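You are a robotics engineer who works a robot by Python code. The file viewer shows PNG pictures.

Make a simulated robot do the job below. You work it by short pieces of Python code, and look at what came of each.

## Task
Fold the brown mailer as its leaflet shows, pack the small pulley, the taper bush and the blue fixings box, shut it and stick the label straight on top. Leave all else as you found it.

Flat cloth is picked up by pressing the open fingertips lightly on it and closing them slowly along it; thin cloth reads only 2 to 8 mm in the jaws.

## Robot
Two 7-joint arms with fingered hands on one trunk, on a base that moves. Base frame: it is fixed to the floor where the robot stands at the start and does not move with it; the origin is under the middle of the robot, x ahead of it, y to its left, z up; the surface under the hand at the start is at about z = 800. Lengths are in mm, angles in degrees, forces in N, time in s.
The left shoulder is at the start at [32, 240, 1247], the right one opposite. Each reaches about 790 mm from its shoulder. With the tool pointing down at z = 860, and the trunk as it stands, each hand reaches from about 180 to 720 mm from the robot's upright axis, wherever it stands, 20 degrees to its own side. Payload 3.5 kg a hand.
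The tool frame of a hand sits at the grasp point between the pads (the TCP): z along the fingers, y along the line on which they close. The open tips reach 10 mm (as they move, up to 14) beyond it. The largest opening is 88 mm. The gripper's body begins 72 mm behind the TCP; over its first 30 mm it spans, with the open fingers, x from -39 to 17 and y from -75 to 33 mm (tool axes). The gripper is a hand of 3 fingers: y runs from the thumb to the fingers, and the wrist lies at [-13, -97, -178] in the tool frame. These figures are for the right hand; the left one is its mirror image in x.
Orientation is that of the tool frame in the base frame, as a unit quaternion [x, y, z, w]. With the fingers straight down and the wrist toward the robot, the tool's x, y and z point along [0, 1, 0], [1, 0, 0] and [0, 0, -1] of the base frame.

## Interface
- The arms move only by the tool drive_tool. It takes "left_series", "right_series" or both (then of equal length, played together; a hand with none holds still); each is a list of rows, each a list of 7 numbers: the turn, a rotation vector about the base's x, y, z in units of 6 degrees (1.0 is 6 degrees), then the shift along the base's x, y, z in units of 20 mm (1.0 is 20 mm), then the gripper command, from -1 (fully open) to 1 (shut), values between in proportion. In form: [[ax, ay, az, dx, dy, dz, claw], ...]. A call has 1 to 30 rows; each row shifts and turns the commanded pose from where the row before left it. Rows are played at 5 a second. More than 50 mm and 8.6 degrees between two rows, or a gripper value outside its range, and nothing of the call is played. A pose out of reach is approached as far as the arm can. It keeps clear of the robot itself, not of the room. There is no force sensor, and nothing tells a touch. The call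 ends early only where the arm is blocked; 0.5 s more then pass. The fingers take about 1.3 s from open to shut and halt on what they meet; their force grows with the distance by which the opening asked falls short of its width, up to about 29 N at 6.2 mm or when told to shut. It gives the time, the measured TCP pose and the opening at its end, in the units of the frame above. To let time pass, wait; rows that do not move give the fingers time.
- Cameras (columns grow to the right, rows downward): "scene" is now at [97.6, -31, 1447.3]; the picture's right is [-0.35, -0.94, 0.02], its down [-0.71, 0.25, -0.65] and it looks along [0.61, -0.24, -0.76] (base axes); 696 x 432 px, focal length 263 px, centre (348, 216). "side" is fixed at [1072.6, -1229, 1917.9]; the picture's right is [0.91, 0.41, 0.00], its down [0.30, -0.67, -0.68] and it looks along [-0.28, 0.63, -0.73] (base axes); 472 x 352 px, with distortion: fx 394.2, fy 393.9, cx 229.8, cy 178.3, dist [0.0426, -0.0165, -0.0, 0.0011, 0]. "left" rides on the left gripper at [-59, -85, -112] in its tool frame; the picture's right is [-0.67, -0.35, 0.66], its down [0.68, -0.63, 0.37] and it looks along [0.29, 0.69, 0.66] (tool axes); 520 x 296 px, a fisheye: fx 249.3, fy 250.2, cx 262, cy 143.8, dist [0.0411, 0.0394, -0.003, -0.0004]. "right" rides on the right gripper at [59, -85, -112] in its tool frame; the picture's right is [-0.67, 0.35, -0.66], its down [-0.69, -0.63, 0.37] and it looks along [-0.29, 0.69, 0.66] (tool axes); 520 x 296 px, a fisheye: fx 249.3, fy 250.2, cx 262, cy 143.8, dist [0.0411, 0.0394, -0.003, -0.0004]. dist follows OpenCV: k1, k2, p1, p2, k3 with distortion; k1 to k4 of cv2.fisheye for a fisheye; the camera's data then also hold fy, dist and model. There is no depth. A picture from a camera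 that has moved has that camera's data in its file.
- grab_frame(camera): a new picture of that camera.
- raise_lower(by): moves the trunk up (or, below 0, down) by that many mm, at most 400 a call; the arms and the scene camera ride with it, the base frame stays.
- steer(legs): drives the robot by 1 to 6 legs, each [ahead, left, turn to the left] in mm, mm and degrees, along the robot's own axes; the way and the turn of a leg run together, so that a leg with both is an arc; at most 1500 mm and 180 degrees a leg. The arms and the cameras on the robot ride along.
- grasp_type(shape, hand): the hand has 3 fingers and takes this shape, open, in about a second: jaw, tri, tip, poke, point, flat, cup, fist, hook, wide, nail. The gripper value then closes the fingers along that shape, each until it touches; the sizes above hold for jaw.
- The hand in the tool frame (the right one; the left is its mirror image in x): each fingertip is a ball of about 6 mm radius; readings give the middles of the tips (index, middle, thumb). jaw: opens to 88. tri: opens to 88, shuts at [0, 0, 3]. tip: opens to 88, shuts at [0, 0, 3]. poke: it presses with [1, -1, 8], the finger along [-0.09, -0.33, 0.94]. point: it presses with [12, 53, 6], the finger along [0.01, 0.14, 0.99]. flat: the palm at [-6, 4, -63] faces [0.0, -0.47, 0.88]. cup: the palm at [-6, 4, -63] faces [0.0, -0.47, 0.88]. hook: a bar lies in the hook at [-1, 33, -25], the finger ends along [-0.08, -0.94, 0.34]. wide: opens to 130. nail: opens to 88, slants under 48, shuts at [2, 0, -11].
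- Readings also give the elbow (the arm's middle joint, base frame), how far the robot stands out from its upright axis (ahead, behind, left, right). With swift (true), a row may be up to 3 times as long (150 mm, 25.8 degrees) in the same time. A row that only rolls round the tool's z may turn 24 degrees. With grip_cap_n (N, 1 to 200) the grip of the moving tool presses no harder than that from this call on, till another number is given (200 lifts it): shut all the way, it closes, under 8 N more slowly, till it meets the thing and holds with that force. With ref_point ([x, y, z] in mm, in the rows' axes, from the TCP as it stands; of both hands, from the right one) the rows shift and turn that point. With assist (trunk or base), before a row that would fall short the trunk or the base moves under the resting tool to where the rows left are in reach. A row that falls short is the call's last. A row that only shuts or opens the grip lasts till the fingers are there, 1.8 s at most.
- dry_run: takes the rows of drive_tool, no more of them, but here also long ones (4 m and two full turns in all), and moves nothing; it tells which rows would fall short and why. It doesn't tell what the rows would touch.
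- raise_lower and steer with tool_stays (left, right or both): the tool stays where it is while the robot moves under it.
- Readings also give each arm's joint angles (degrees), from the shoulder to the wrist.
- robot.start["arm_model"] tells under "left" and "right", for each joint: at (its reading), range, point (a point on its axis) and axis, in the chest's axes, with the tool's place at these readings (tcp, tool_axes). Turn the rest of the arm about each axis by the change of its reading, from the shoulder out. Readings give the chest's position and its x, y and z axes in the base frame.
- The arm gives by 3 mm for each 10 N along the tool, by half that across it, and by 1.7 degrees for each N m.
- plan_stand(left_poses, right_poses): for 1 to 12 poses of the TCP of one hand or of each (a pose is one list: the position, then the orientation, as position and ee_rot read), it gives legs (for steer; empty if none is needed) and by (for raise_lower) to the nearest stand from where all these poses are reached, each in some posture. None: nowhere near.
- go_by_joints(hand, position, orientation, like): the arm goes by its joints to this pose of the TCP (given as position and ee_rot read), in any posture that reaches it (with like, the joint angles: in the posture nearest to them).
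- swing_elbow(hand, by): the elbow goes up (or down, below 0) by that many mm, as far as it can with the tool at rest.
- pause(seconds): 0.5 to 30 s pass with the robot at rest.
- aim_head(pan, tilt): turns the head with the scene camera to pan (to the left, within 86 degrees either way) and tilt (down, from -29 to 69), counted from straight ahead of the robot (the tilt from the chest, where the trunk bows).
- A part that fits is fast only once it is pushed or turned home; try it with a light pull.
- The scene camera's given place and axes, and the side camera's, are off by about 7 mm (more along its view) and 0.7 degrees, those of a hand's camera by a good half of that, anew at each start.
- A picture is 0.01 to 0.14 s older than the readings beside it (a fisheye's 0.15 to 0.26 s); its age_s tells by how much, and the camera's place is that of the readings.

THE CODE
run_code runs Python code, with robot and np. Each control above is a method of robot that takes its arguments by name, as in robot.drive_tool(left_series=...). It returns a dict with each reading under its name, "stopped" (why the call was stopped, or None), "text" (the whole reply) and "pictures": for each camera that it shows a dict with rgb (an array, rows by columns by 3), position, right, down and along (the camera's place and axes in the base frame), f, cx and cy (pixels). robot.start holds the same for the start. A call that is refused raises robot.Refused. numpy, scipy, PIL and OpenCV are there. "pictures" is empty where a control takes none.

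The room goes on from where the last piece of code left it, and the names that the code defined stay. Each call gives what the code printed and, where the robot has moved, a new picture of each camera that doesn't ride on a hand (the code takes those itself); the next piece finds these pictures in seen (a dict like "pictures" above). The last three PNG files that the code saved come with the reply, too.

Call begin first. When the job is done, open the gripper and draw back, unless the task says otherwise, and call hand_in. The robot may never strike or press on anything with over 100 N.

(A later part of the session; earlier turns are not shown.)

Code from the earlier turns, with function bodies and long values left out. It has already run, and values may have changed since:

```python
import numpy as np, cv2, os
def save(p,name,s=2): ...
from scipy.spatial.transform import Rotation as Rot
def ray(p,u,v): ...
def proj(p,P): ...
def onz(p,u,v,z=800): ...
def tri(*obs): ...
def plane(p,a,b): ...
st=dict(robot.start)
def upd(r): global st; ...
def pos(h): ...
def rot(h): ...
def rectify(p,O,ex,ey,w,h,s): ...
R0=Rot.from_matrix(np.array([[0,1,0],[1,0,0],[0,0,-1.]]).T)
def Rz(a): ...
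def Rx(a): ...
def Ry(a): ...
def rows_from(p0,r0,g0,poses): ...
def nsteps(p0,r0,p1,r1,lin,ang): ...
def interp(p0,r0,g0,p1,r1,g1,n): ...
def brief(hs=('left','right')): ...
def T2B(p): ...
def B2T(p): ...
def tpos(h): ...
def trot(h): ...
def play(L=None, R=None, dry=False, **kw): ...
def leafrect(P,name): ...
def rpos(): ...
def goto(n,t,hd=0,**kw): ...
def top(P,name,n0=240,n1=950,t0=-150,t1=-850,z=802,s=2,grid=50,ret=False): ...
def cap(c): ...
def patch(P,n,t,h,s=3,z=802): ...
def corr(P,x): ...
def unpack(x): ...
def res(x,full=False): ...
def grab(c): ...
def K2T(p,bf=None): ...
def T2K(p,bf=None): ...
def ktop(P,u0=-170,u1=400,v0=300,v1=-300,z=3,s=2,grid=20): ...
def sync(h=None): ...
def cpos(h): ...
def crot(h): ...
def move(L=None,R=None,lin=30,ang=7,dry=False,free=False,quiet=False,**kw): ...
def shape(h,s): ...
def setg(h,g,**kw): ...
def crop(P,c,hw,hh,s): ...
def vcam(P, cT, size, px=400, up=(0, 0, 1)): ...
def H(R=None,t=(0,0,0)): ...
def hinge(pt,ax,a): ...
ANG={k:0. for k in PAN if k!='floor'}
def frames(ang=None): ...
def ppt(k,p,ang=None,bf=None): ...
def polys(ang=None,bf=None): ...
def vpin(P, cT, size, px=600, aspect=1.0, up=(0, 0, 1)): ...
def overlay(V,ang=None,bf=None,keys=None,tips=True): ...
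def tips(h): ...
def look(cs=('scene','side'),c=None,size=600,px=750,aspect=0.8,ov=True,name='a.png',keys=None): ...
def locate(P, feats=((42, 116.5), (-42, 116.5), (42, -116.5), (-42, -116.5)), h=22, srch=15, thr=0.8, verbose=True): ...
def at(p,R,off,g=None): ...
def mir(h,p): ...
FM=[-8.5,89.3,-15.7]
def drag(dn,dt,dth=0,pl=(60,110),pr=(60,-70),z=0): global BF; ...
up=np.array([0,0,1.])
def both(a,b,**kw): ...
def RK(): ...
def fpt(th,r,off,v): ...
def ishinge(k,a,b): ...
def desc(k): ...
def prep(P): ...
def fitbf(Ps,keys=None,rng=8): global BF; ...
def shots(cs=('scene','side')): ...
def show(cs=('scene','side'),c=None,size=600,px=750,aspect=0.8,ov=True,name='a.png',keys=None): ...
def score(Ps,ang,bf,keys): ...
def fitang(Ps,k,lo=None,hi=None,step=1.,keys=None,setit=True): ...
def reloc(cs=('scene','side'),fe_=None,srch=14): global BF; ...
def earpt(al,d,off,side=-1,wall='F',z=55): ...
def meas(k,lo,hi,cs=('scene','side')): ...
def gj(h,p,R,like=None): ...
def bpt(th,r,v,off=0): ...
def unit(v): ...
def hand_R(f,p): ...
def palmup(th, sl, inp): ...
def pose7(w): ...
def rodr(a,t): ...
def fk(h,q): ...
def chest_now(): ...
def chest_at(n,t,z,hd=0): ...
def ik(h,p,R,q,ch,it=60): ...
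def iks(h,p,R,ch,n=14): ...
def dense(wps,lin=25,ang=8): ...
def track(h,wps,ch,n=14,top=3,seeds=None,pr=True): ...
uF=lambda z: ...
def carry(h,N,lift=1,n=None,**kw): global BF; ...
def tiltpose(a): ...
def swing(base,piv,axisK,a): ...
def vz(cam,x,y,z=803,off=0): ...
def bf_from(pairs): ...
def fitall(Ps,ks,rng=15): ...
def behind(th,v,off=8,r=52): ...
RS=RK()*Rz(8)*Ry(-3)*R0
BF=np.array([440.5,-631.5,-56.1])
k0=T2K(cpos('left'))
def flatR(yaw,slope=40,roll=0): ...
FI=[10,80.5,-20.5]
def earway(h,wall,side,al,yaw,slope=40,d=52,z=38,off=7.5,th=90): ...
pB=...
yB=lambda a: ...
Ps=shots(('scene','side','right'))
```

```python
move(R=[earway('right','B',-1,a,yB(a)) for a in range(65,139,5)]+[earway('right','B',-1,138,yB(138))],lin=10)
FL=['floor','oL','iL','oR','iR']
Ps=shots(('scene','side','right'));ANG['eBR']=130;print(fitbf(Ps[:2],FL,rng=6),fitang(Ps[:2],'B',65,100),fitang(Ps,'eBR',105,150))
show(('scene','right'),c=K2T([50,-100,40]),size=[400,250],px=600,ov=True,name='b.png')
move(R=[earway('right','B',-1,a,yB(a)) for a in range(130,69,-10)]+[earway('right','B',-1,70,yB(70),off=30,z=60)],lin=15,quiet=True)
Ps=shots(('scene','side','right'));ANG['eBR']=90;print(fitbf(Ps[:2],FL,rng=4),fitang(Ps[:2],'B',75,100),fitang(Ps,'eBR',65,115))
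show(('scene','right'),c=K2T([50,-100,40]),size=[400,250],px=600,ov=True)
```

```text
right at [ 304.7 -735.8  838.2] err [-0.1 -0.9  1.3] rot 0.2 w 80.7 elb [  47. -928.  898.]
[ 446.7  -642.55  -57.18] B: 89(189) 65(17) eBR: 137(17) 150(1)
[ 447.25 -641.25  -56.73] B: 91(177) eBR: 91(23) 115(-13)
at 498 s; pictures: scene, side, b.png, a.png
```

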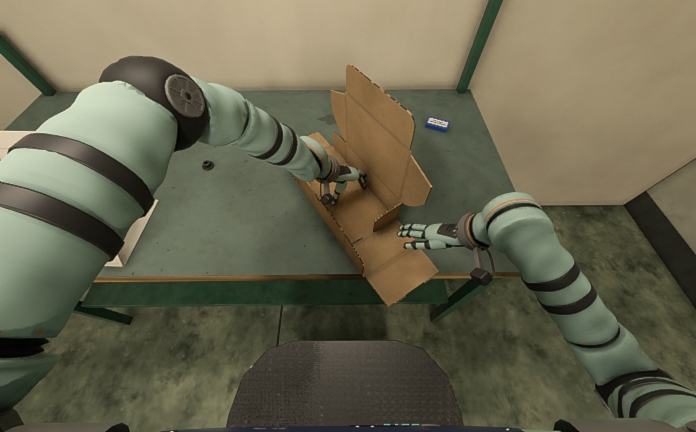

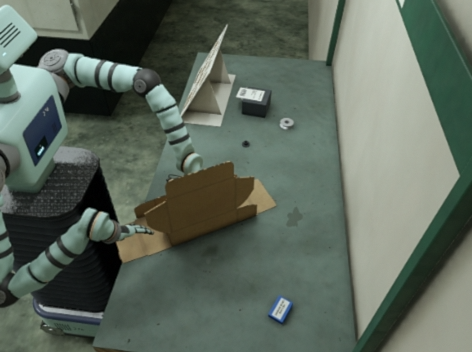

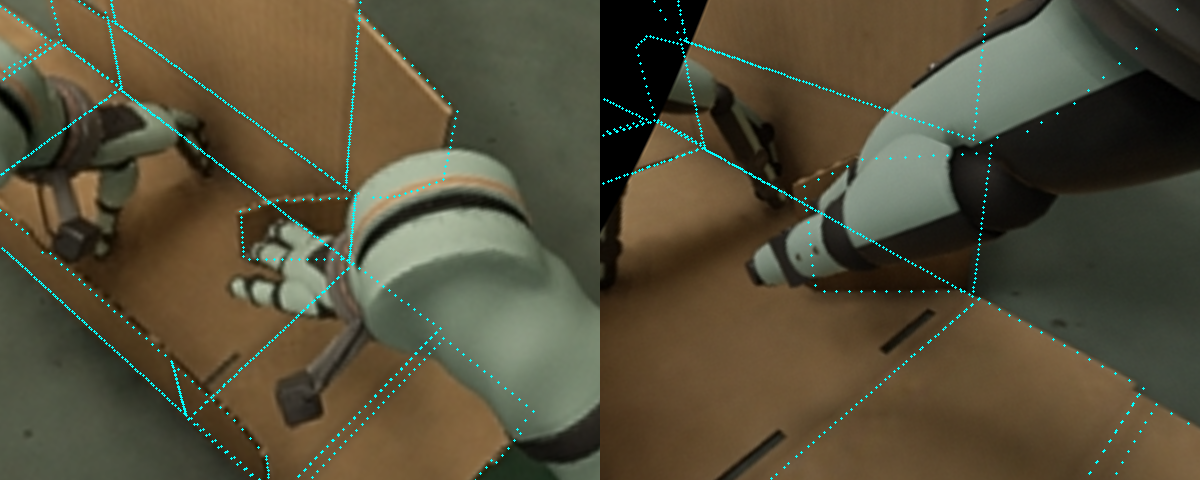

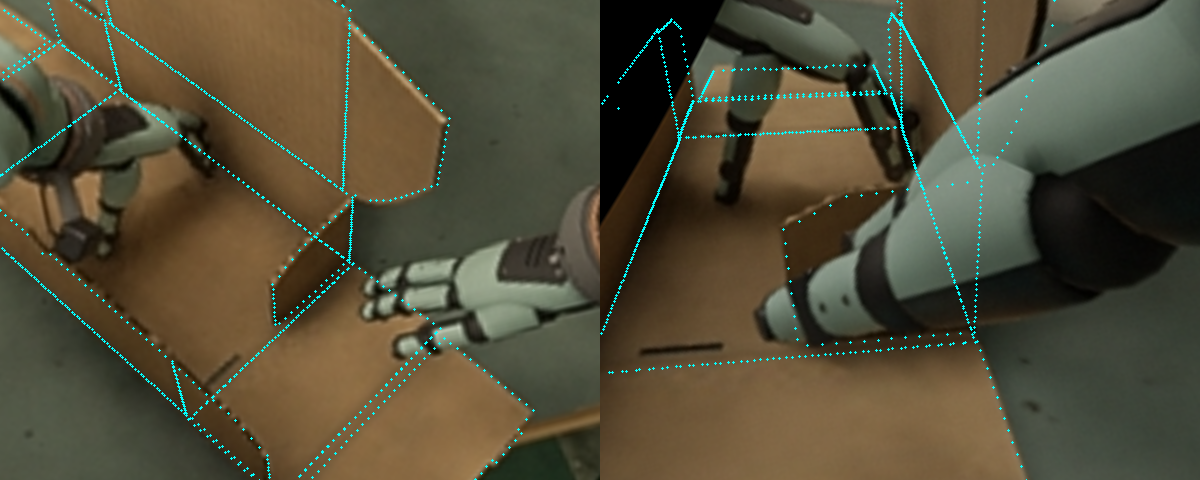

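```python
move(R=[(cpos('right')+RK().apply([10,-70,90]),)],quiet=True,free=True)
move(L=[(cpos('left')+up*8+RK().apply([-4,0,0]),),(K2T([-5,15,30]),None,0.0),(K2T([-10,20,110]),),(K2T([-79,28,110]),RK()*R0,0.0)],free=True,lin=15)
Ps=shots(('scene','side'));print(fitbf(Ps,FL,rng=4),fitall(Ps,['F','B','eBR'],10))
yF=lambda a:np.interp(a,[0,90,140],[60,85,105])
pF=[earway('right','F',-1,0,yF(0),50,off=25,z=120),earway('right','F',-1,0,yF(0),50,off=25)]+[earway('right','F',-1,a,yF(a),50) for a in range(0,141,20)]
move(R=pF,dry=True,lin=100,ang=25)
```

```text
>> right hand out of reach, approached as far as the arm can: row 4 (row 4: joint 4 at its end (1 is at the shoulder); short by 9.0 mm and 0.0 degrees)
right at [ 218.1 -874.3  943.1] err [ 5.6  3.6 -5.8] rot 0.3 w 80.7 elb [    9. -1092.   973.]
left at [ 428.1 -562.2  910.2] err [ 0.8 -2.3  0.2] rot 0.3 w 43.2 elb [ 252. -351. 1313.]
[ 448.55 -640.75  -57.21] F: 93(28) 79(-14) | B: 93(156) 101(-17) | eBR: 89(12)
right hand would fall short: row 1, 2, 3, 4, 5, 6 (row 1: joint 4 at its end (1 is at the shoulder); short by 77.0 mm and 15.0 degrees; another posture of the arm reaches the last pose; with assist the robot looks for a place from which the rows are in reach)
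right fingertips at the last pose, as now bent (base frame): [[520.0, -529.0, 844.0], [540.0, -532.0, 837.0], [487.0, -542.0, 872.0]]
at 502 s; pictures: scene, side
```

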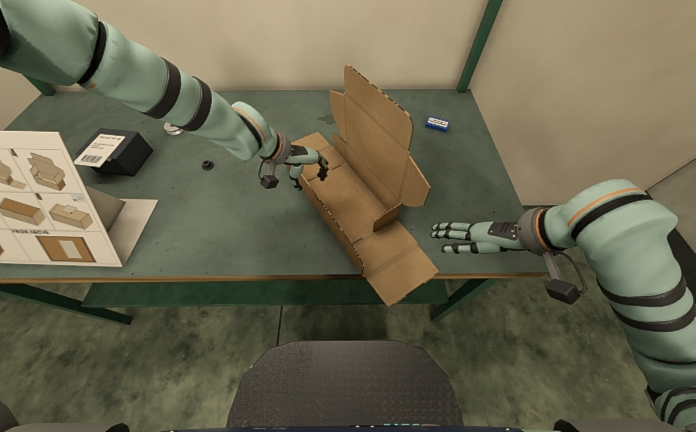

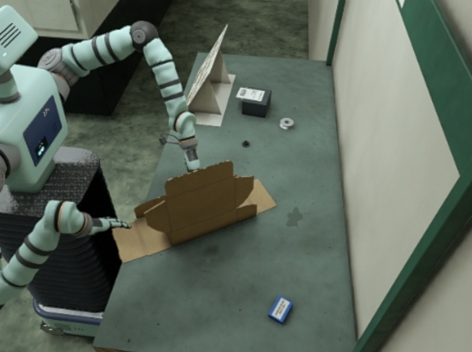

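```python
move(R=[(np.array([330,-1010,1010.]),Rz(40)*R0)],free=True)
ANG['F']=91
move(L=[(K2T([-79,28,57]),RK()*R0,0.0)],free=True,lin=20)
setg('left',1,grip_cap_n=20)
carry('left',[405,-650,4])
BF[2]=-2;pk=tpos('left');BF[:2]=(pk-Rz(BF[2]).apply([-79,28,0]))[:2]
fe=[(73,275),(-73,-275),(-73,275),(73,-275),(42,116.5)]
reloc(srch=35)
Ps=shots(('scene','side'));print(fitbf(Ps,FL,rng=4),fitall(Ps,['F','B','eBR'],10))
show(size=700,px=700)
```

```text
right at [  332.8 -1009.5  1008.8] err [ 2.8  0.5 -1.2] rot 0.3 w 80.7 elb [   47. -1109.  1008.]
left at [ 429.7 -561.3  858. ] err [ 0.4 -2.1  1. ] rot 0.4 w 43.2 elb [ 264. -339. 1261.]
left at [ 324.4 -627.3  857.9] err [-0.6  0.5  0.6] rot 0.5 w 0.1 elb [ 269. -359. 1151.]
loc [array([ 403.75, -643.41,    5.06]), array([ 404.31, -642.53,    4.9 ])]
[ 407.23 -645.12    5.7 ] F: 88(39) 101(-19) | B: 92(97) | eBR: 88(7)
at 513 s; pictures: scene, side, a.png
```

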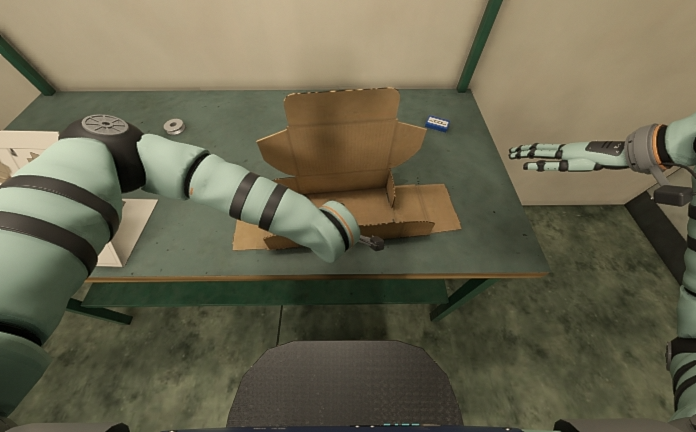

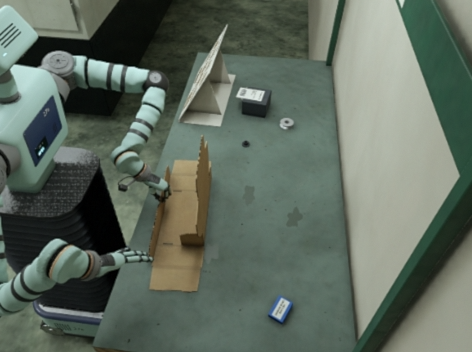

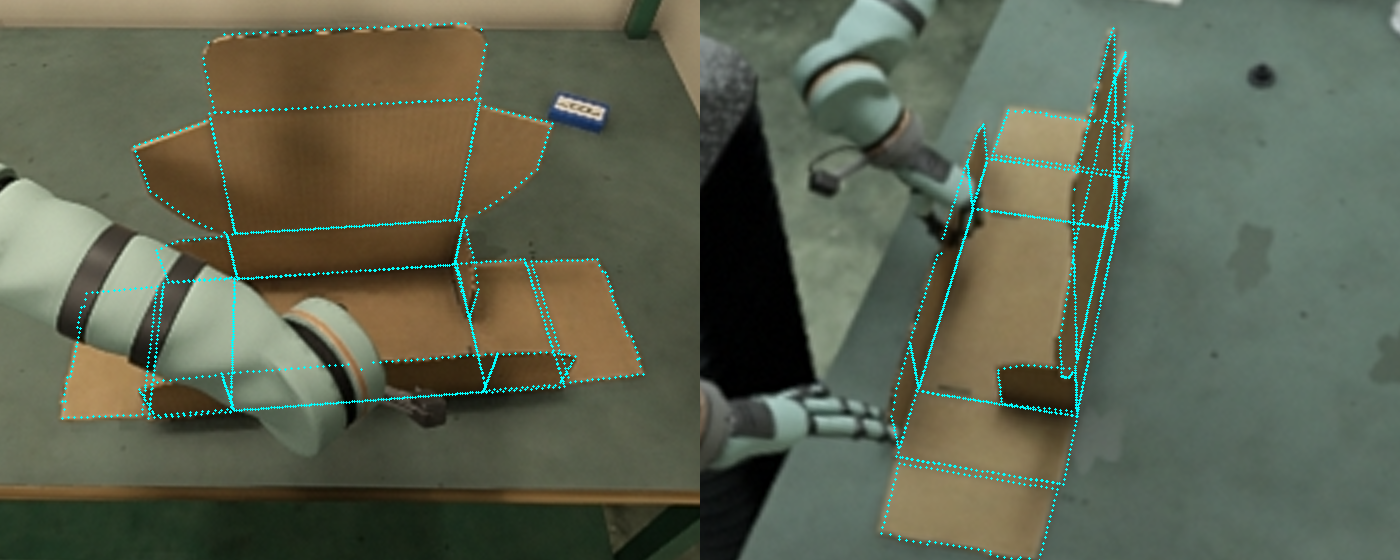

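```python
BF=np.array([404.5,-643.3,5.1])
move(L=[(cpos('left')-up*1.5,)],quiet=True)
yF=lambda a:np.interp(a,[0,90,140],[40,80,100])
pF=[earway('right','F',-1,0,yF(0),45,off=28,z=130),earway('right','F',-1,0,yF(0),45,off=25)]+[earway('right','F',-1,a,yF(a),45) for a in range(0,141,20)]
r=move(R=pF,dry=True,lin=100,ang=25)
if 'every row' in r['text']:
    move(R=pF[:2],free=True)
    move(R=[earway('right','F',-1,a,yF(a),45) for a in list(range(0,139,5))+[139]],lin=10)
    Ps=shots(('scene','side','right'));ANG['eFR']=130;print(fitbf(Ps[:2],FL,rng=6),fitang(Ps[:2],'F',65,100,keys=['F','eFL']),fitang(Ps,'eFR',105,150))
    show(('scene','side'),c=K2T([-50,-100,40]),size=[400,300],px=600,ov=True,name='b.png')
    move(R=[earway('right','F',-1,a,yF(a),45) for a in range(130,69,-10)]+[earway('right','F',-1,70,yF(70),45,off=45,z=90)],lin=15,quiet=True)
    Ps=shots(('scene','side','right'));ANG['eFR']=90;print(fitbf(Ps[:2],FL,rng=4),fitang(Ps[:2],'F',75,100,keys=['F','eFL']),fitang(Ps,'eFR',65,115))
    show(('scene','right'),c=K2T([-20,-120,40]),size=[400,250],px=600,ov=True)
```

```text
every row is in reach
right fingertips at the last pose, as now bent (base frame): [[560.0, -602.0, 844.0], [573.0, -587.0, 838.0], [554.0, -639.0, 870.0]]
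right at [ 242.7 -881.8  843.2] err [-3.7  0.3 -1.6] rot 0.3 w 80.7 elb [  -25. -1037.   927.]
right at [ 402.1 -813.9  846.7] err [ 0.3 -1.2  1.9] rot 0.2 w 80.7 elb [ 164. -966.  980.]
[ 400.65 -635.05    2.26] F: 79(6) 65(0) eFR: 127(7) 112(3)
[ 401.75 -627.05    3.22] F: 80(6) 87(3) eFR: 65(12) 80(6)
at 525 s; pictures: scene, side, b.png, a.png
```

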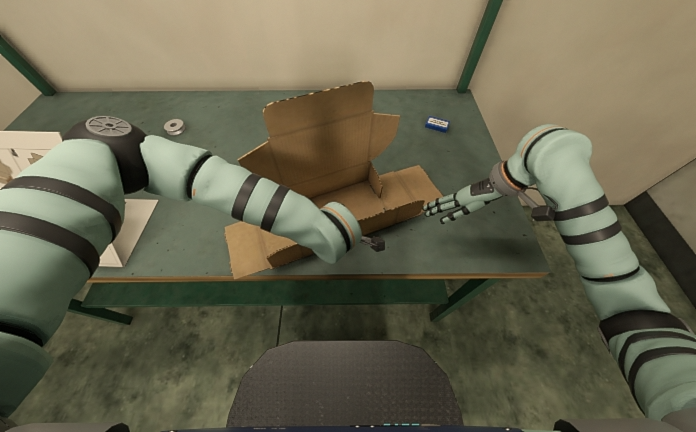

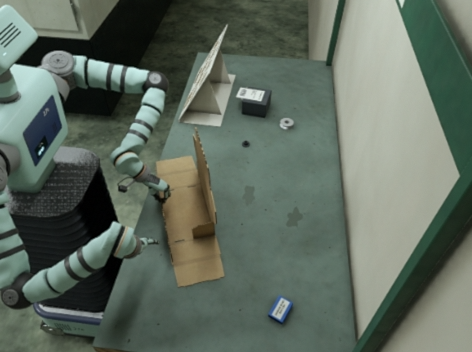

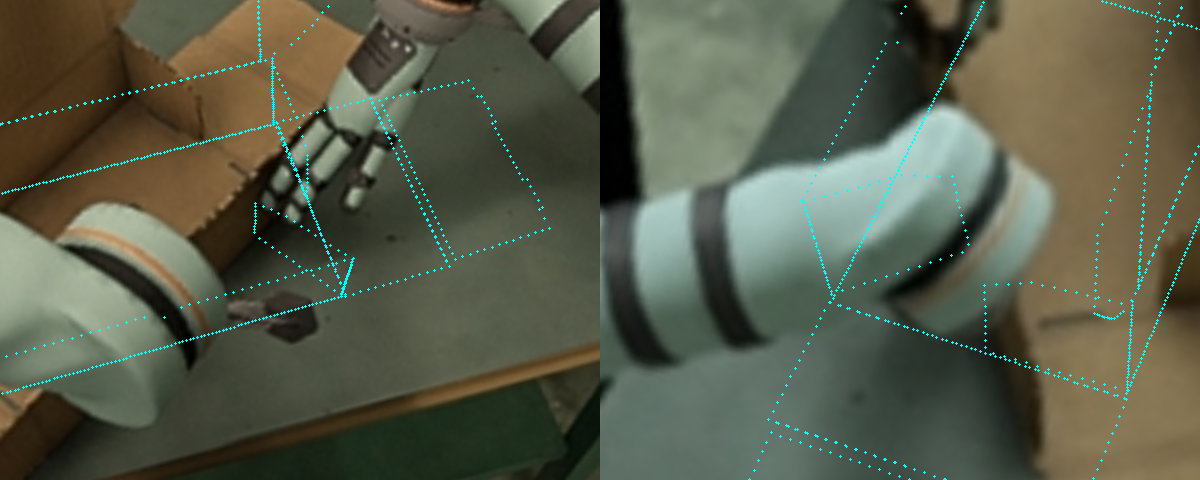

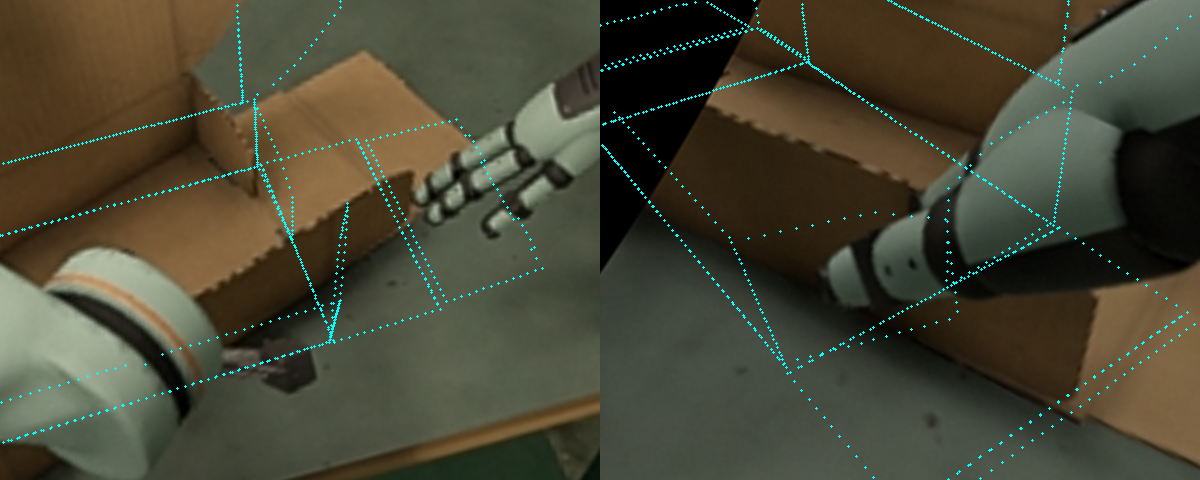

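```python
move(R=[(cpos('right')+[-20,-60,80],)],quiet=True,free=True)
ANG['eFR']=0;ANG['F']=89
pk=tpos('left');BF=np.r_[(pk-Rz(27).apply([-79,28,0]))[:2],27];reloc(srch=35)
move(L=[(cpos('left')+up*2,)],quiet=True)
BF[2]=5.1;BF[:2]=(cpos('left')-Rz(5.1).apply([-79,28,0]))[:2];B_=BF.copy()
move(L=[(None,Rz(-22)*crot('left'))],ang=3);move(L=[(None,Rz(15)*crot('left'))],ang=4)
BF=B_;BF[2]=0;reloc(srch=35)
Ps=shots(('scene','side'));print(fitbf(Ps,FL,rng=4),fitall(Ps,['F','B','eBR','eFR'],10))
show(size=700,px=600)
```

```text
loc [array([ 405.77, -623.9 ,   22.17]), array([ 405.45, -622.83,   22.12])]
left at [ 324.6 -626.9  856.5] err [-0.4  0.9 -1.3] rot 0.5 w 0.1 elb [ 261. -324. 1160.]
left at [ 324.4 -627.1  857.4] err [-0.5  0.7 -0.4] rot 0.4 w 0.1 elb [ 264. -344. 1147.]
loc [array([ 398.16, -659.87,   -4.27]), array([ 396.23, -659.57,   -4.85])]
[ 397.2  -662.37   -4.39] F: 93(35) | B: 90(110) | eBR: 86(7) | eFR: 0(15)
at 530 s; pictures: scene, side, a.png
```

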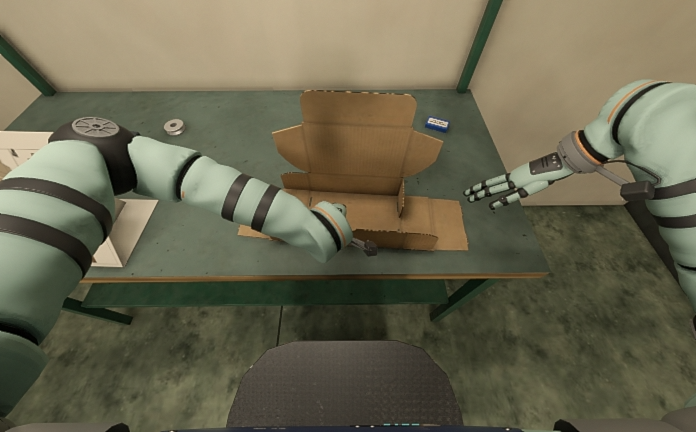

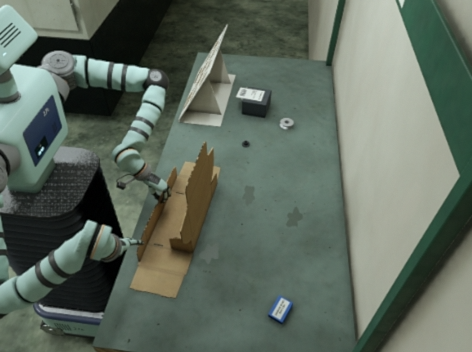

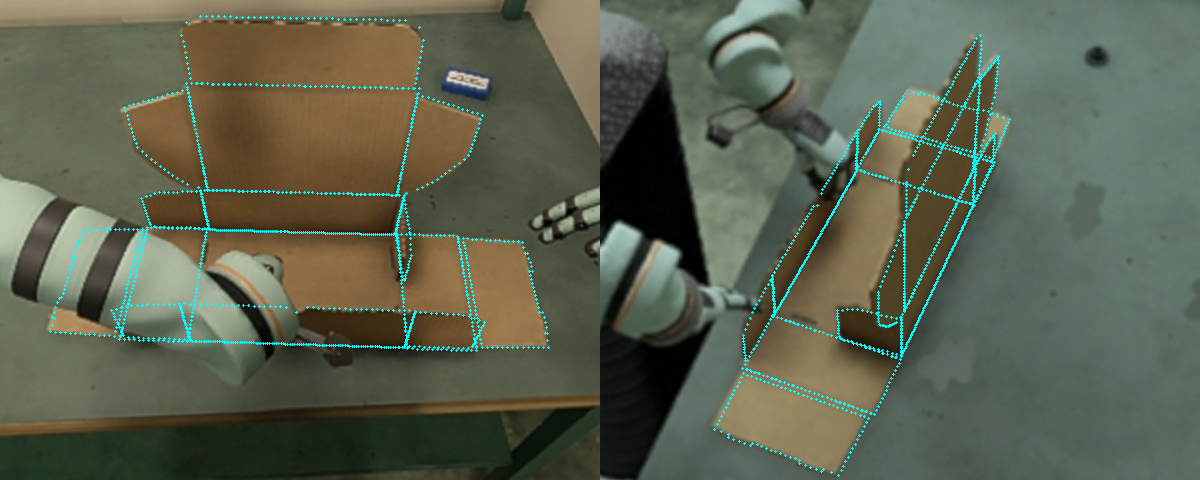

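```python
BF=np.array([397.2,-660.5,-4.5])
setg('left',-0.3);
move(L=[(cpos('left')+up*55,),(K2T([-45,35,112]),RK()*Rz(-90)*R0,-0.8),(K2T([-45,20,30]),),(K2T([-59,20,20]),)],free=True,lin=25)
Ps=shots(('scene','side'));print(fitbf(Ps,FL,rng=3),fitall(Ps,['F'],10))
move(L=[(K2T([-59,20,6.5]),)],lin=5)
yF=lambda a:np.interp(a,[0,90,140],[45,80,100])
move(R=[earway('right','F',-1,0,yF(0),45,off=28,z=130),earway('right','F',-1,0,yF(0),45,off=25,z=30)],free=True)
move(R=[earway('right','F',-1,a,yF(a),45,z=30,d=56) for a in range(0,31,5)],lin=6)
Ps=shots(('scene','side','right'));ANG['eFR']=20;print(fitbf(Ps[:2],FL,rng=6),fitang(Ps[:2],'F',80,120,keys=['F','eFL']),fitang(Ps,'eFR',0,50))
show(('scene','right'),c=K2T([-50,-120,40]),size=[400,250],px=600,ov=True)
```

```text
left at [ 338.9 -636.1  819.7] err [-1.1 -0.2 -0.3] rot 0.4 w 77.1 elb [ 254. -313. 1146.]
[ 397.8  -660.5    -4.14] F: 89(41)
left at [ 340.2 -636.5  810.5] err [-0.2 -0.2  4. ] rot 0.8 w 76.9 elb [ 255. -311. 1135.]
>> right hand out of reach, approached as far as the arm can: row 5 (row 5: joint 4 at its end (1 is at the shoulder); short by 13.0 mm and 3.0 degrees)
right at [ 214.5 -885.2  942.3] err [  6.8  -7.8 105.5] rot 2.9 w 80.7 elb [   14. -1120.  1010.]
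right at [ 265.7 -896.6  833.2] err [-0.7 -1.6 -3.6] rot 0.6 w 80.7 elb [    0. -1064.   945.]
[ 397.1  -659.05   -4.21] F: 91(30) 120(24) eFR: 28(29) 0(6)
at 547 s; pictures: scene, side, a.png
```

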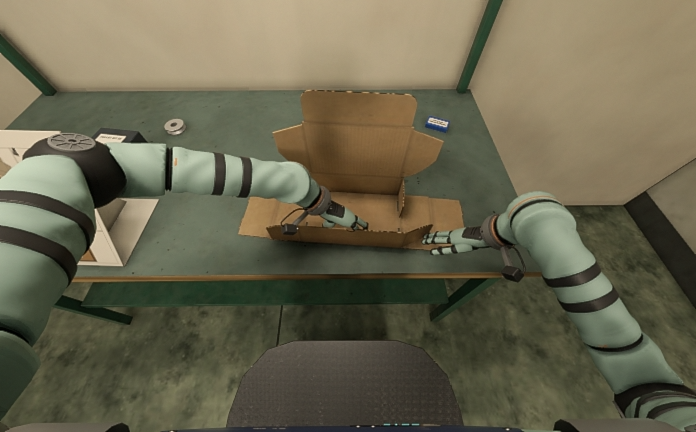

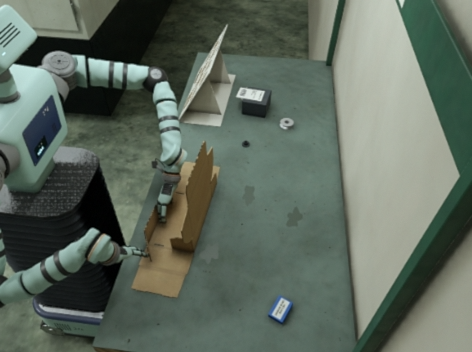

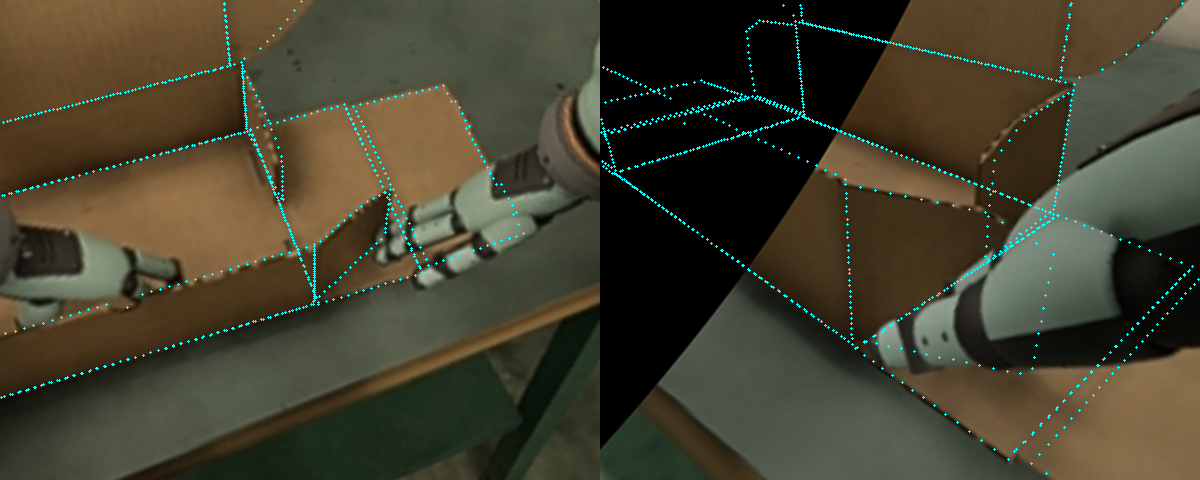

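```python
_move=move
def move(L=None,R=None,allow=False,**kw):
    r=_move(L=L,R=R,**kw)
    if not kw.get('dry') and not allow and (r.get('stopped') or 'out of reach' in r['text'] or 'short by' in r['text']): raise RuntimeError('move fell short')
    if not kw.get('dry'):
        e=B2T(st['left_elbow'])
        if e[1]>-200 and e[2]<1150 and e[0]>268+(e[2]-800)*0.5-90: print('WARN left elbow near leaflet',e)
    return r
move(R=[earway('right','F',-1,a,yF(a),45,z=np.interp(a,[30,90],[30,38]),d=np.interp(a,[30,90],[56,52])) for a in list(range(35,139,5))+[139]],lin=10)
Ps=shots(('scene','side','right'));ANG['eFR']=130;print(fitbf(Ps[:2],FL,rng=6),fitang(Ps[:2],'F',70,100,keys=['F','eFL']),fitang(Ps,'eFR',105,150))
move(R=[earway('right','F',-1,a,yF(a),45) for a in range(130,69,-10)]+[earway('right','F',-1,70,yF(70),45,off=45,z=70)],lin=15,quiet=True)
Ps=shots(('scene','side','right'));ANG['eFR']=90;print(fitbf(Ps[:2],FL,rng=4),fitang(Ps[:2],'F',75,100,keys=['F','eFL']),fitang(Ps,'eFR',65,115),fitang(Ps,'eBR',75,110))
show(('scene','right'),c=K2T([-10,-120,40]),size=[400,250],px=600,ov=True)
```

```text
right at [ 366.8 -827.3  842.2] err [-0.2 -1.5 -2.6] rot 0.3 w 80.7 elb [  136. -1009.   973.]
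[ 397.1  -660.95   -4.37] F: 82(44) 95(1) eFR: 139(21) 110(2)
[ 396.55 -660.1    -4.13] F: 82(50) 100(1) eFR: 96(25) 111(4) eBR: 86(17)
at 555 s; pictures: scene, side, a.png
```

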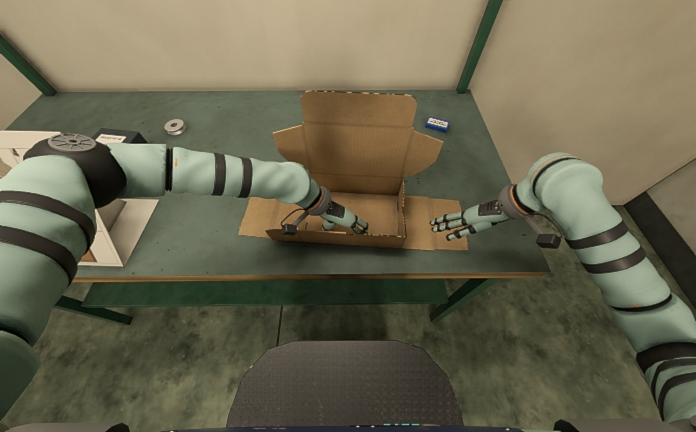

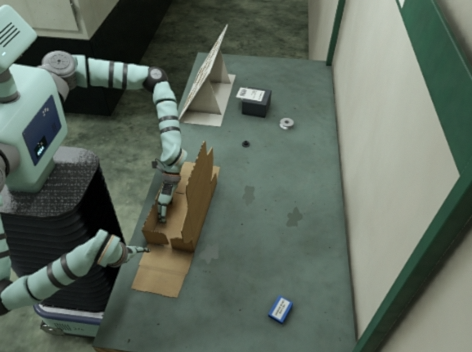

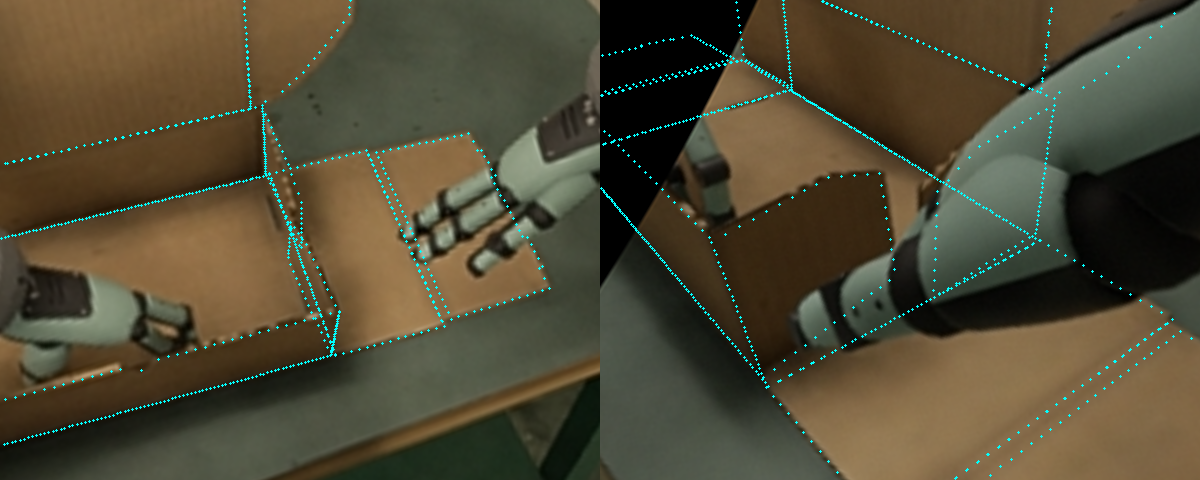

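```python
move(L=[(cpos('left')+up*15+RK().apply([8,0,0]),),(K2T([-45,30,120]),),(np.array([360,-330,1000.]),Rz(-50)*R0)],R=[(cpos('right')+up*70+[20,0,0],),None,None],free=True)
shape('right','jaw');shape('left','flat')
Ps=shots(('scene','side'));print(fitbf(Ps,FL,rng=3),fitall(Ps,['F','B','eFR','eBR'],10))
move(R=[(K2T([-85,-60,125]),RK()*Rz(15)*R0,0.0),(K2T([uF(57),-28,110]),RK()*R0),(K2T([uF(57),-28,57]),)],free=True,lin=25)
move(R=[(K2T([-79,-28,57]),)],quiet=True)
setg('right',1,grip_cap_n=20)
carry('right',[430,-690,45])
def relpinch(h,v,hd):
    global BF
    pk=tpos(h);BF=np.r_[(pk-Rz(hd).apply([-79,v,0]))[:2],hd];reloc(srch=35)
relpinch('right',-28,43)
Ps=shots(('scene','side'));ANG['F']=90;print(fitbf(Ps,FL,rng=3),fitall(Ps,['F','B','eFR','eBR'],10))
show(size=700,px=600)
```

```text
left at [ 359.2 -325.6  997. ] err [-0.8  4.4 -3. ] rot 0.3 w 79.7 elb [  61. -126. 1279.]
right at [ 317.1 -918.9  943.6] err [-0.9 -0.5 -3.2] rot 0.4 w 0.0 elb [   83. -1108.  1028.]
[ 397.75 -661.3    -4.56] F: 80(46) | B: 91(131) 80(-14) | eFR: 96(8) | eBR: 89(7)
right at [ 306.1 -679.4  856.1] err [-0.9  2.7 -0.9] rot 0.4 w 43.5 elb [ 105. -936.  932.]
right at [ 394.2 -766.5  858.9] err [ 0.3 -0.9  1.9] rot 0.4 w 0.2 elb [  154. -1068.  1049.]
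loc [None, None]
[ 440.63 -699.69   39.4 ] F: 98(10) 90(5) | B: 95(19) 101(5) | eFR: 102(1) 94(1) | eBR: 85(2) 99(-5)
at 572 s; pictures: scene, side, a.png
```

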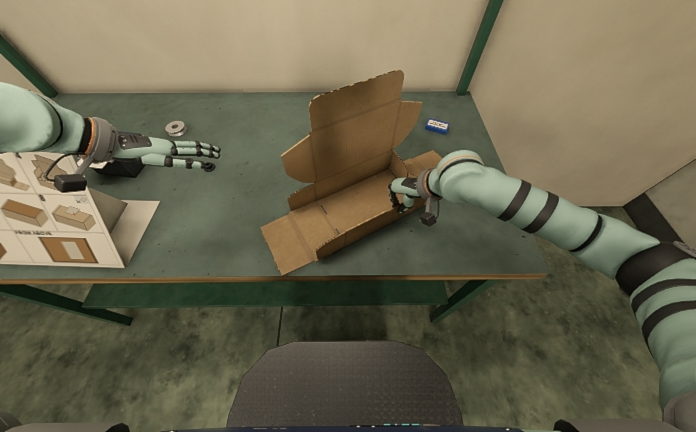

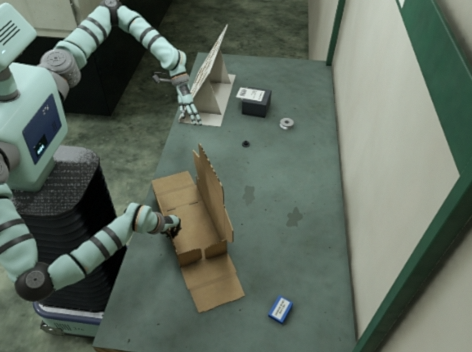

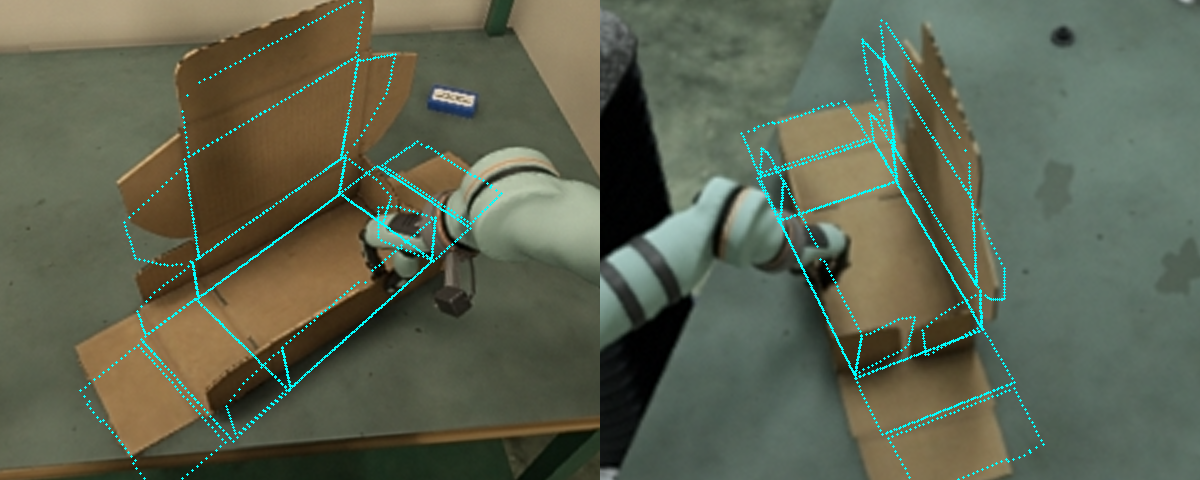

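```python
def findhd(h,pk_K,lo,hi):
    global BF
    Ps=shots(('scene','side'));pk=tpos(h);best=[]
    for hd in np.arange(lo,hi,1.0):
        b=np.r_[(pk-Rz(hd).apply([pk_K[0],pk_K[1],0]))[:2],hd];best.append((score(Ps,None,b,FL+['lid','wL','wR','tuck']),hd,b))
    BF=max(best,key=lambda x:x[0])[2];fitbf(Ps,FL,rng=6);print('BF',BF);return Ps
ANG.update(F=90,B=91,eFR=96,eBR=88)
findhd('right',(-79,-28),20,45)
d=46-BF[2];hand_hd=45
move(R=[(None,Rz(d)*crot('right'))],ang=3);move(R=[(None,Rz(-d+3)*crot('right'))],ang=4)
Ps=findhd('right',(-79,-28),30,55);print(fitall(Ps,['F','B','eFR','eBR'],10))
show(size=700,px=600)
```

```text
BF [ 447.42 -704.25   29.49]
right at [ 393.4 -766.2  857. ] err [-0.6 -0.5  0. ] rot 0.4 w 0.2 elb [  159. -1070.  1058.]
right at [ 394.  -765.9  857. ] err [ 0.  -0.2  0. ] rot 0.2 w 0.2 elb [  157. -1070.  1047.]
BF [ 439.72 -701.12   34.15]
F: 92(49) | B: 92(105) | eFR: 96(6) | eBR: 88(7)
at 575 s; pictures: scene, side, a.png
```

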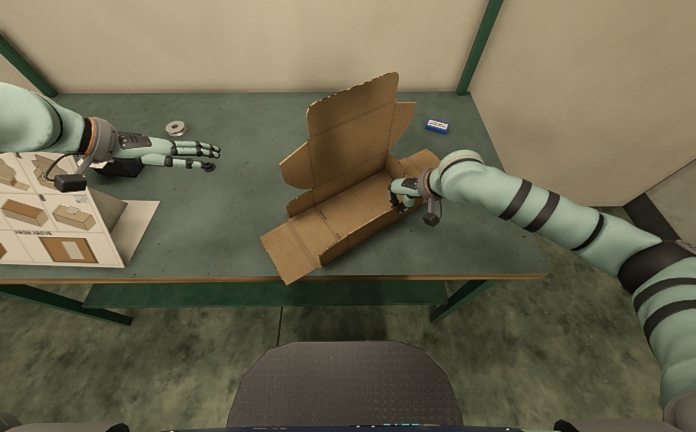

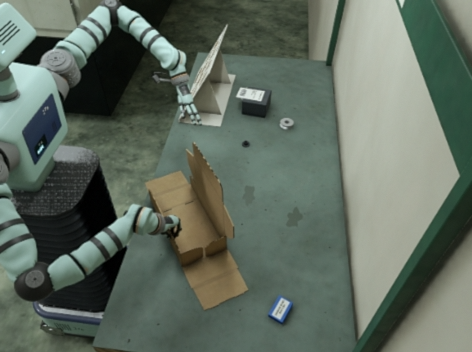

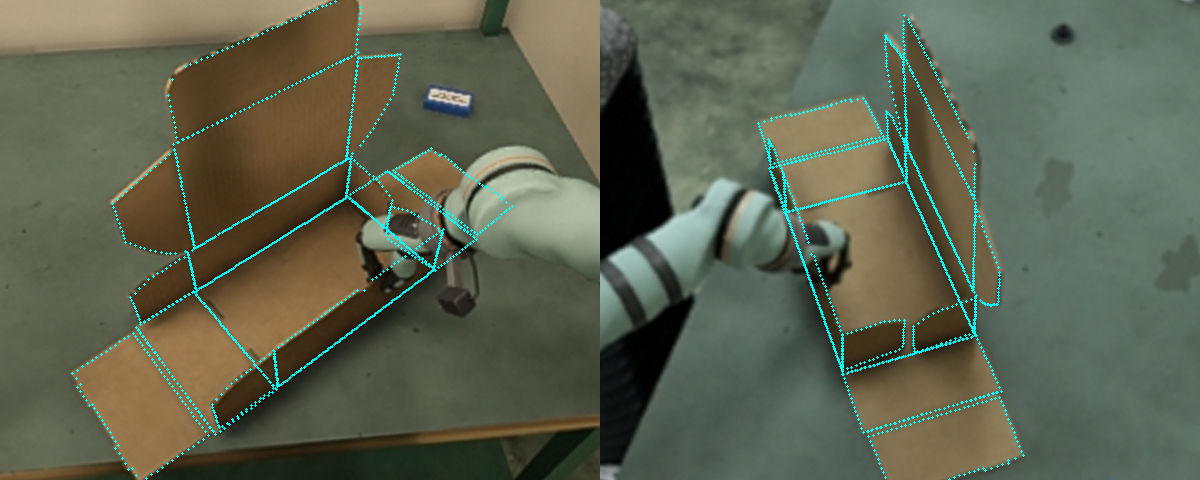

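```python
yBL=lambda a:-np.interp(a,[0,90,140],[132,95,70])
pB=[earway('left','B',1,0,yBL(0),off=30,z=110),earway('left','B',1,0,yBL(0),off=25)]+[earway('left','B',1,a,yBL(a)) for a in range(0,141,20)]
track('left',[(tpos('left'),trot('left'))]+pB,chest_now(),seeds=[np.array(st['left_joint angles'])])
move(L=pB,dry=True,lin=100,ang=25)
setg('right',0.0)
move(R=[(cpos('right')+up*55,),(K2T([-10,-15,112]),RK()*R0,0.0),(K2T([-8,-15,35]),),(K2T([8,-15,20]),None,-1),(K2T([17,-15,18]),)],free=True,lin=20)
move(R=[(K2T([17,-15,8]),)],lin=5)
Ps=shots(('scene','side'));print(fitbf(Ps,FL,rng=3),fitall(Ps,['F','B'],10))
```

```text
True 16 q0 [ 89.  96. -98. 113. 128. -40. -22.] q1 [  84.   46. -104.  110.   59.  -51.   81.] elb [  66. -276. 1153.] [ 247. -126. 1278.]
every row is in reach
left fingertips at the last pose, as now bent (base frame): [[567.0, -478.0, 844.0], [580.0, -464.0, 839.0], [531.0, -492.0, 868.0]]
right at [ 462.4 -703.2  817.5] err [ 0.2  0.7 -0.5] rot 0.5 w 86.5 elb [ 198. -984. 1029.]
right at [ 461.1 -704.4  810.9] err [-1.1 -0.4  2.9] rot 0.5 w 85.9 elb [ 195. -983. 1024.]
[ 441.77 -701.12   34.44] F: 90(35) | B: 90(104)
at 581 s; pictures: scene, side
```

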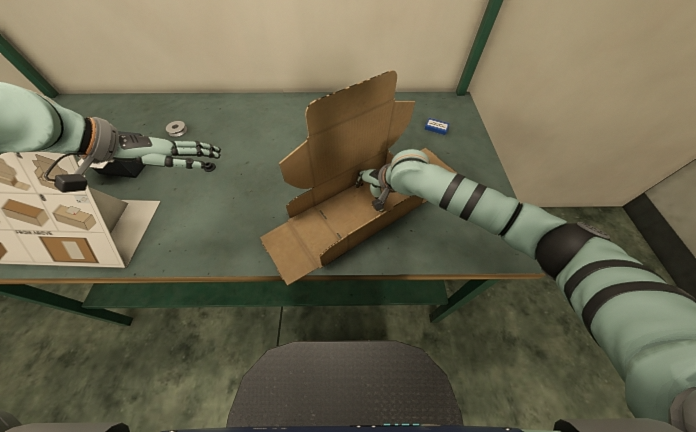

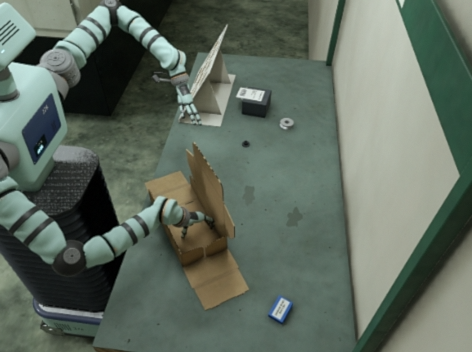

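```python
move(L=[earway('left','B',1,0,yBL(0),off=35,z=110),earway('left','B',1,0,yBL(0),off=25,z=34)],free=True)
move(L=[earway('left','B',1,a,yBL(a),z=34,d=54) for a in range(0,41,5)],lin=8)
B_=BF.copy()
Ps=shots(('scene','side','left'));ANG['eBL']=35;print(fitbf(Ps[:2],FL,rng=6),fitang(Ps[:2],'B',80,110),fitang(Ps,'eBL',5,60))
if abs(BF[2]-B_[2])<2 and ANG['eBL']>28:
    move(L=[earway('left','B',1,a,yBL(a)) for a in list(range(45,141,5))+[142]],lin=10)
    Ps=shots(('scene','side','left'));ANG['eBL']=135;print(fitbf(Ps[:2],FL,rng=4),fitang(Ps[:2],'B',70,100),fitang(Ps,'eBL',110,155))
    move(L=[earway('left','B',1,a,yBL(a)) for a in range(130,69,-10)]+[earway('left','B',1,70,yBL(70),off=40,z=70)],lin=15,quiet=True)
    Ps=shots(('scene','side','left'));ANG['eBL']=90;print(fitbf(Ps[:2],FL,rng=4),fitang(Ps[:2],'B',75,100),fitang(Ps,'eBL',65,115))
show(('scene','left'),c=K2T([50,120,40]),size=[400,250],px=600,ov=True)
```

```text
left at [ 450.5 -418.9  830.9] err [ 0.6 -0.8 -2. ] rot 0.2 w 80.8 elb [ 225. -259. 1139.]
left at [ 378.9 -449.2  832.8] err [ 1.8  0.7 -0.1] rot 0.4 w 0.0 elb [ 202. -214. 1183.]
[ 443.42 -700.62   34.29] B: 91(142) 110(-55) eBL: 43(28) 22(4)
left at [ 352.4 -562.6  837.4] err [ 0.7 -0.4  0.5] rot 0.1 w 0.0 elb [ 237. -268. 1168.]
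[ 445.27 -700.07   33.48] B: 87(146) 94(11) eBL: 138(44) 110(-5)
[ 445.27 -700.07   33.23] B: 91(137) eBL: 93(38)
at 594 s; pictures: scene, side, a.png
```

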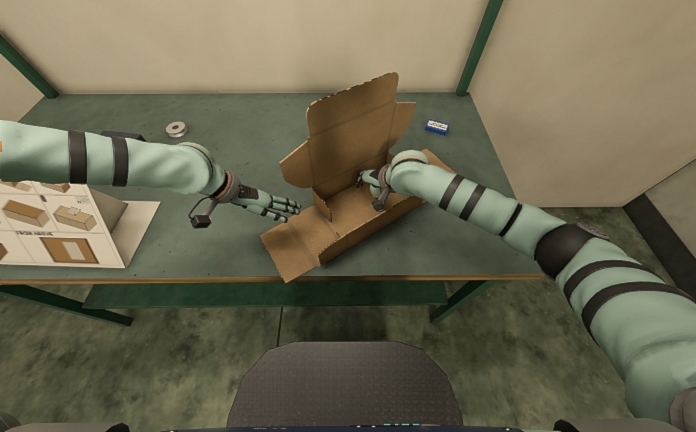

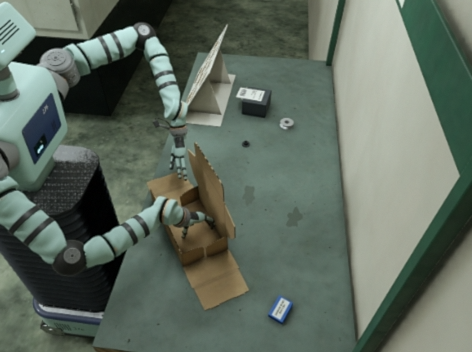

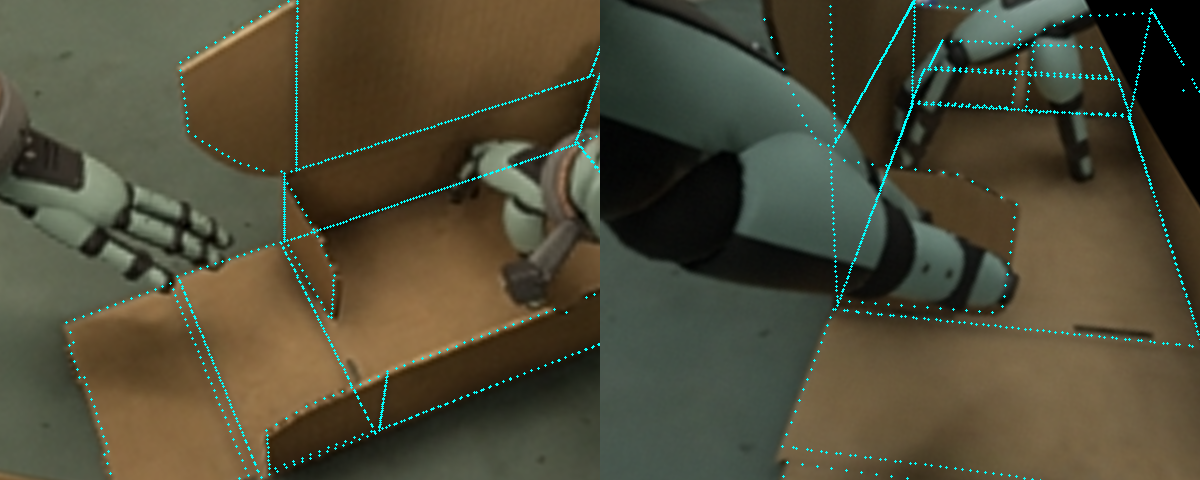

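```python
yFL=lambda a:-np.interp(a,[0,90,140],[55,82,100])
pF=[(cpos('left')+up*70,crot('left')),earway('left','F',1,0,yFL(0),45,off=30,z=110),earway('left','F',1,0,yFL(0),45,off=25,z=32)]+[earway('left','F',1,a,yFL(a),45) for a in range(0,141,20)]
move(L=pF,dry=True,lin=60,ang=20)
track('left',[(tpos('left'),trot('left'))]+pF,chest_now(),seeds=[np.array(st['left_joint angles'])])
```

```text
every row is in reach
left fingertips at the last pose, as now bent (base frame): [[532.0, -522.0, 845.0], [551.0, -515.0, 839.0], [496.0, -516.0, 872.0]]
True 2 q0 [  88.   66. -109.  108.  106.  -30.  -13.] q1 [ 115.   25. -143.  102.    3.   -1.  115.] elb [ 174. -475. 1232.] [ 262. -190. 1366.]
at 594 s; pictures: scene, side
```

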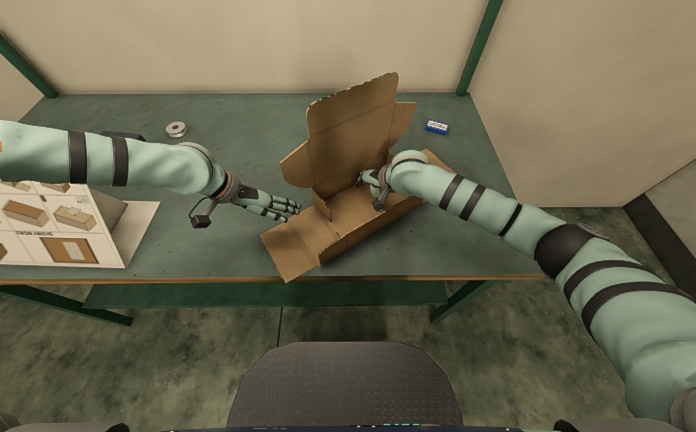

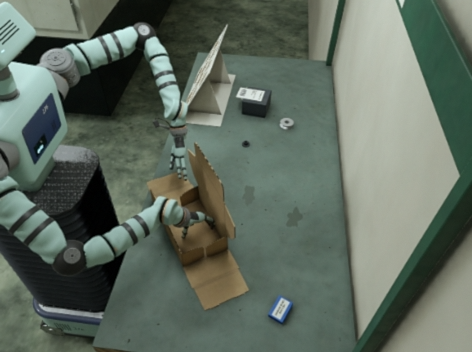

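```python
yFL=lambda a:-np.interp(a,[0,90,140],[55,85,110]);sFL=lambda a:np.interp(a,[0,90,140],[45,48,55]);zFL=lambda a:np.interp(a,[0,60,120],[32,34,44])
eFLw=lambda a,**k:earway('left','F',1,a,yFL(a),sFL(a),**{**dict(z=zFL(a),d=54),**k})
move(L=[(cpos('left')+up*60,),eFLw(0,off=30,z=110),eFLw(0,off=25)],free=True,lin=25)
move(L=[eFLw(a) for a in range(0,41,5)],lin=8)
B_=BF.copy()
Ps=shots(('scene','side','left'));ANG['eFL']=35;print(fitbf(Ps[:2],FL,rng=6),fitang(Ps[:2],'F',80,110,keys=['F','eFR']),fitang(Ps,'eFL',5,60))
if abs(BF[2]-B_[2])<2 and ANG['eFL']>28:
    move(L=[eFLw(a) for a in list(range(45,139,5))+[138]],lin=10)
    Ps=shots(('scene','side','left'));ANG['eFL']=135;print(fitbf(Ps[:2],FL,rng=4),fitang(Ps[:2],'F',70,100,keys=['F','eFR']),fitang(Ps,'eFL',110,155))
    move(L=[eFLw(a) for a in range(130,69,-10)]+[eFLw(70,off=50,z=80)],lin=15,quiet=True)
    Ps=shots(('scene','side','left'));ANG['eFL']=90;print(fitbf(Ps[:2],FL,rng=4),fitang(Ps[:2],'F',75,100,keys=['F','eFR']),fitang(Ps,'eFL',65,115))
print(st['left_joint angles'])
show(('scene','left'),c=K2T([0,120,40]),size=[400,250],px=600,ov=True)
```

```text
left at [ 177.1 -583.9  838.5] err [ 1.4  2.  -0.3] rot 0.3 w 0.0 elb [ 262. -337. 1169.]
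left at [ 235.4 -542.7  840.3] err [ 1.8  0.6 -2. ] rot 0.3 w 0.0 elb [ 249. -283. 1216.]
[ 445.52 -699.32   33.23] F: 91(29) 107(1) eFL: 43(37) 25(9)
left at [ 352.8 -563.7  866.9] err [0.7 1.9 0.9] rot 0.2 w 80.5 elb [ 264. -348. 1256.]
[ 445.52 -698.27   33.16] F: 85(41) 97(2) eFL: 134(11) 128(4)
[ 445.82 -699.12   33.01] F: 84(41) 97(1) eFL: 86(14) 71(3)
[100.0, 58.1, -118.1, 135.0, 60.5, -50.3, 83.0]
at 608 s; pictures: scene, side, a.png
```

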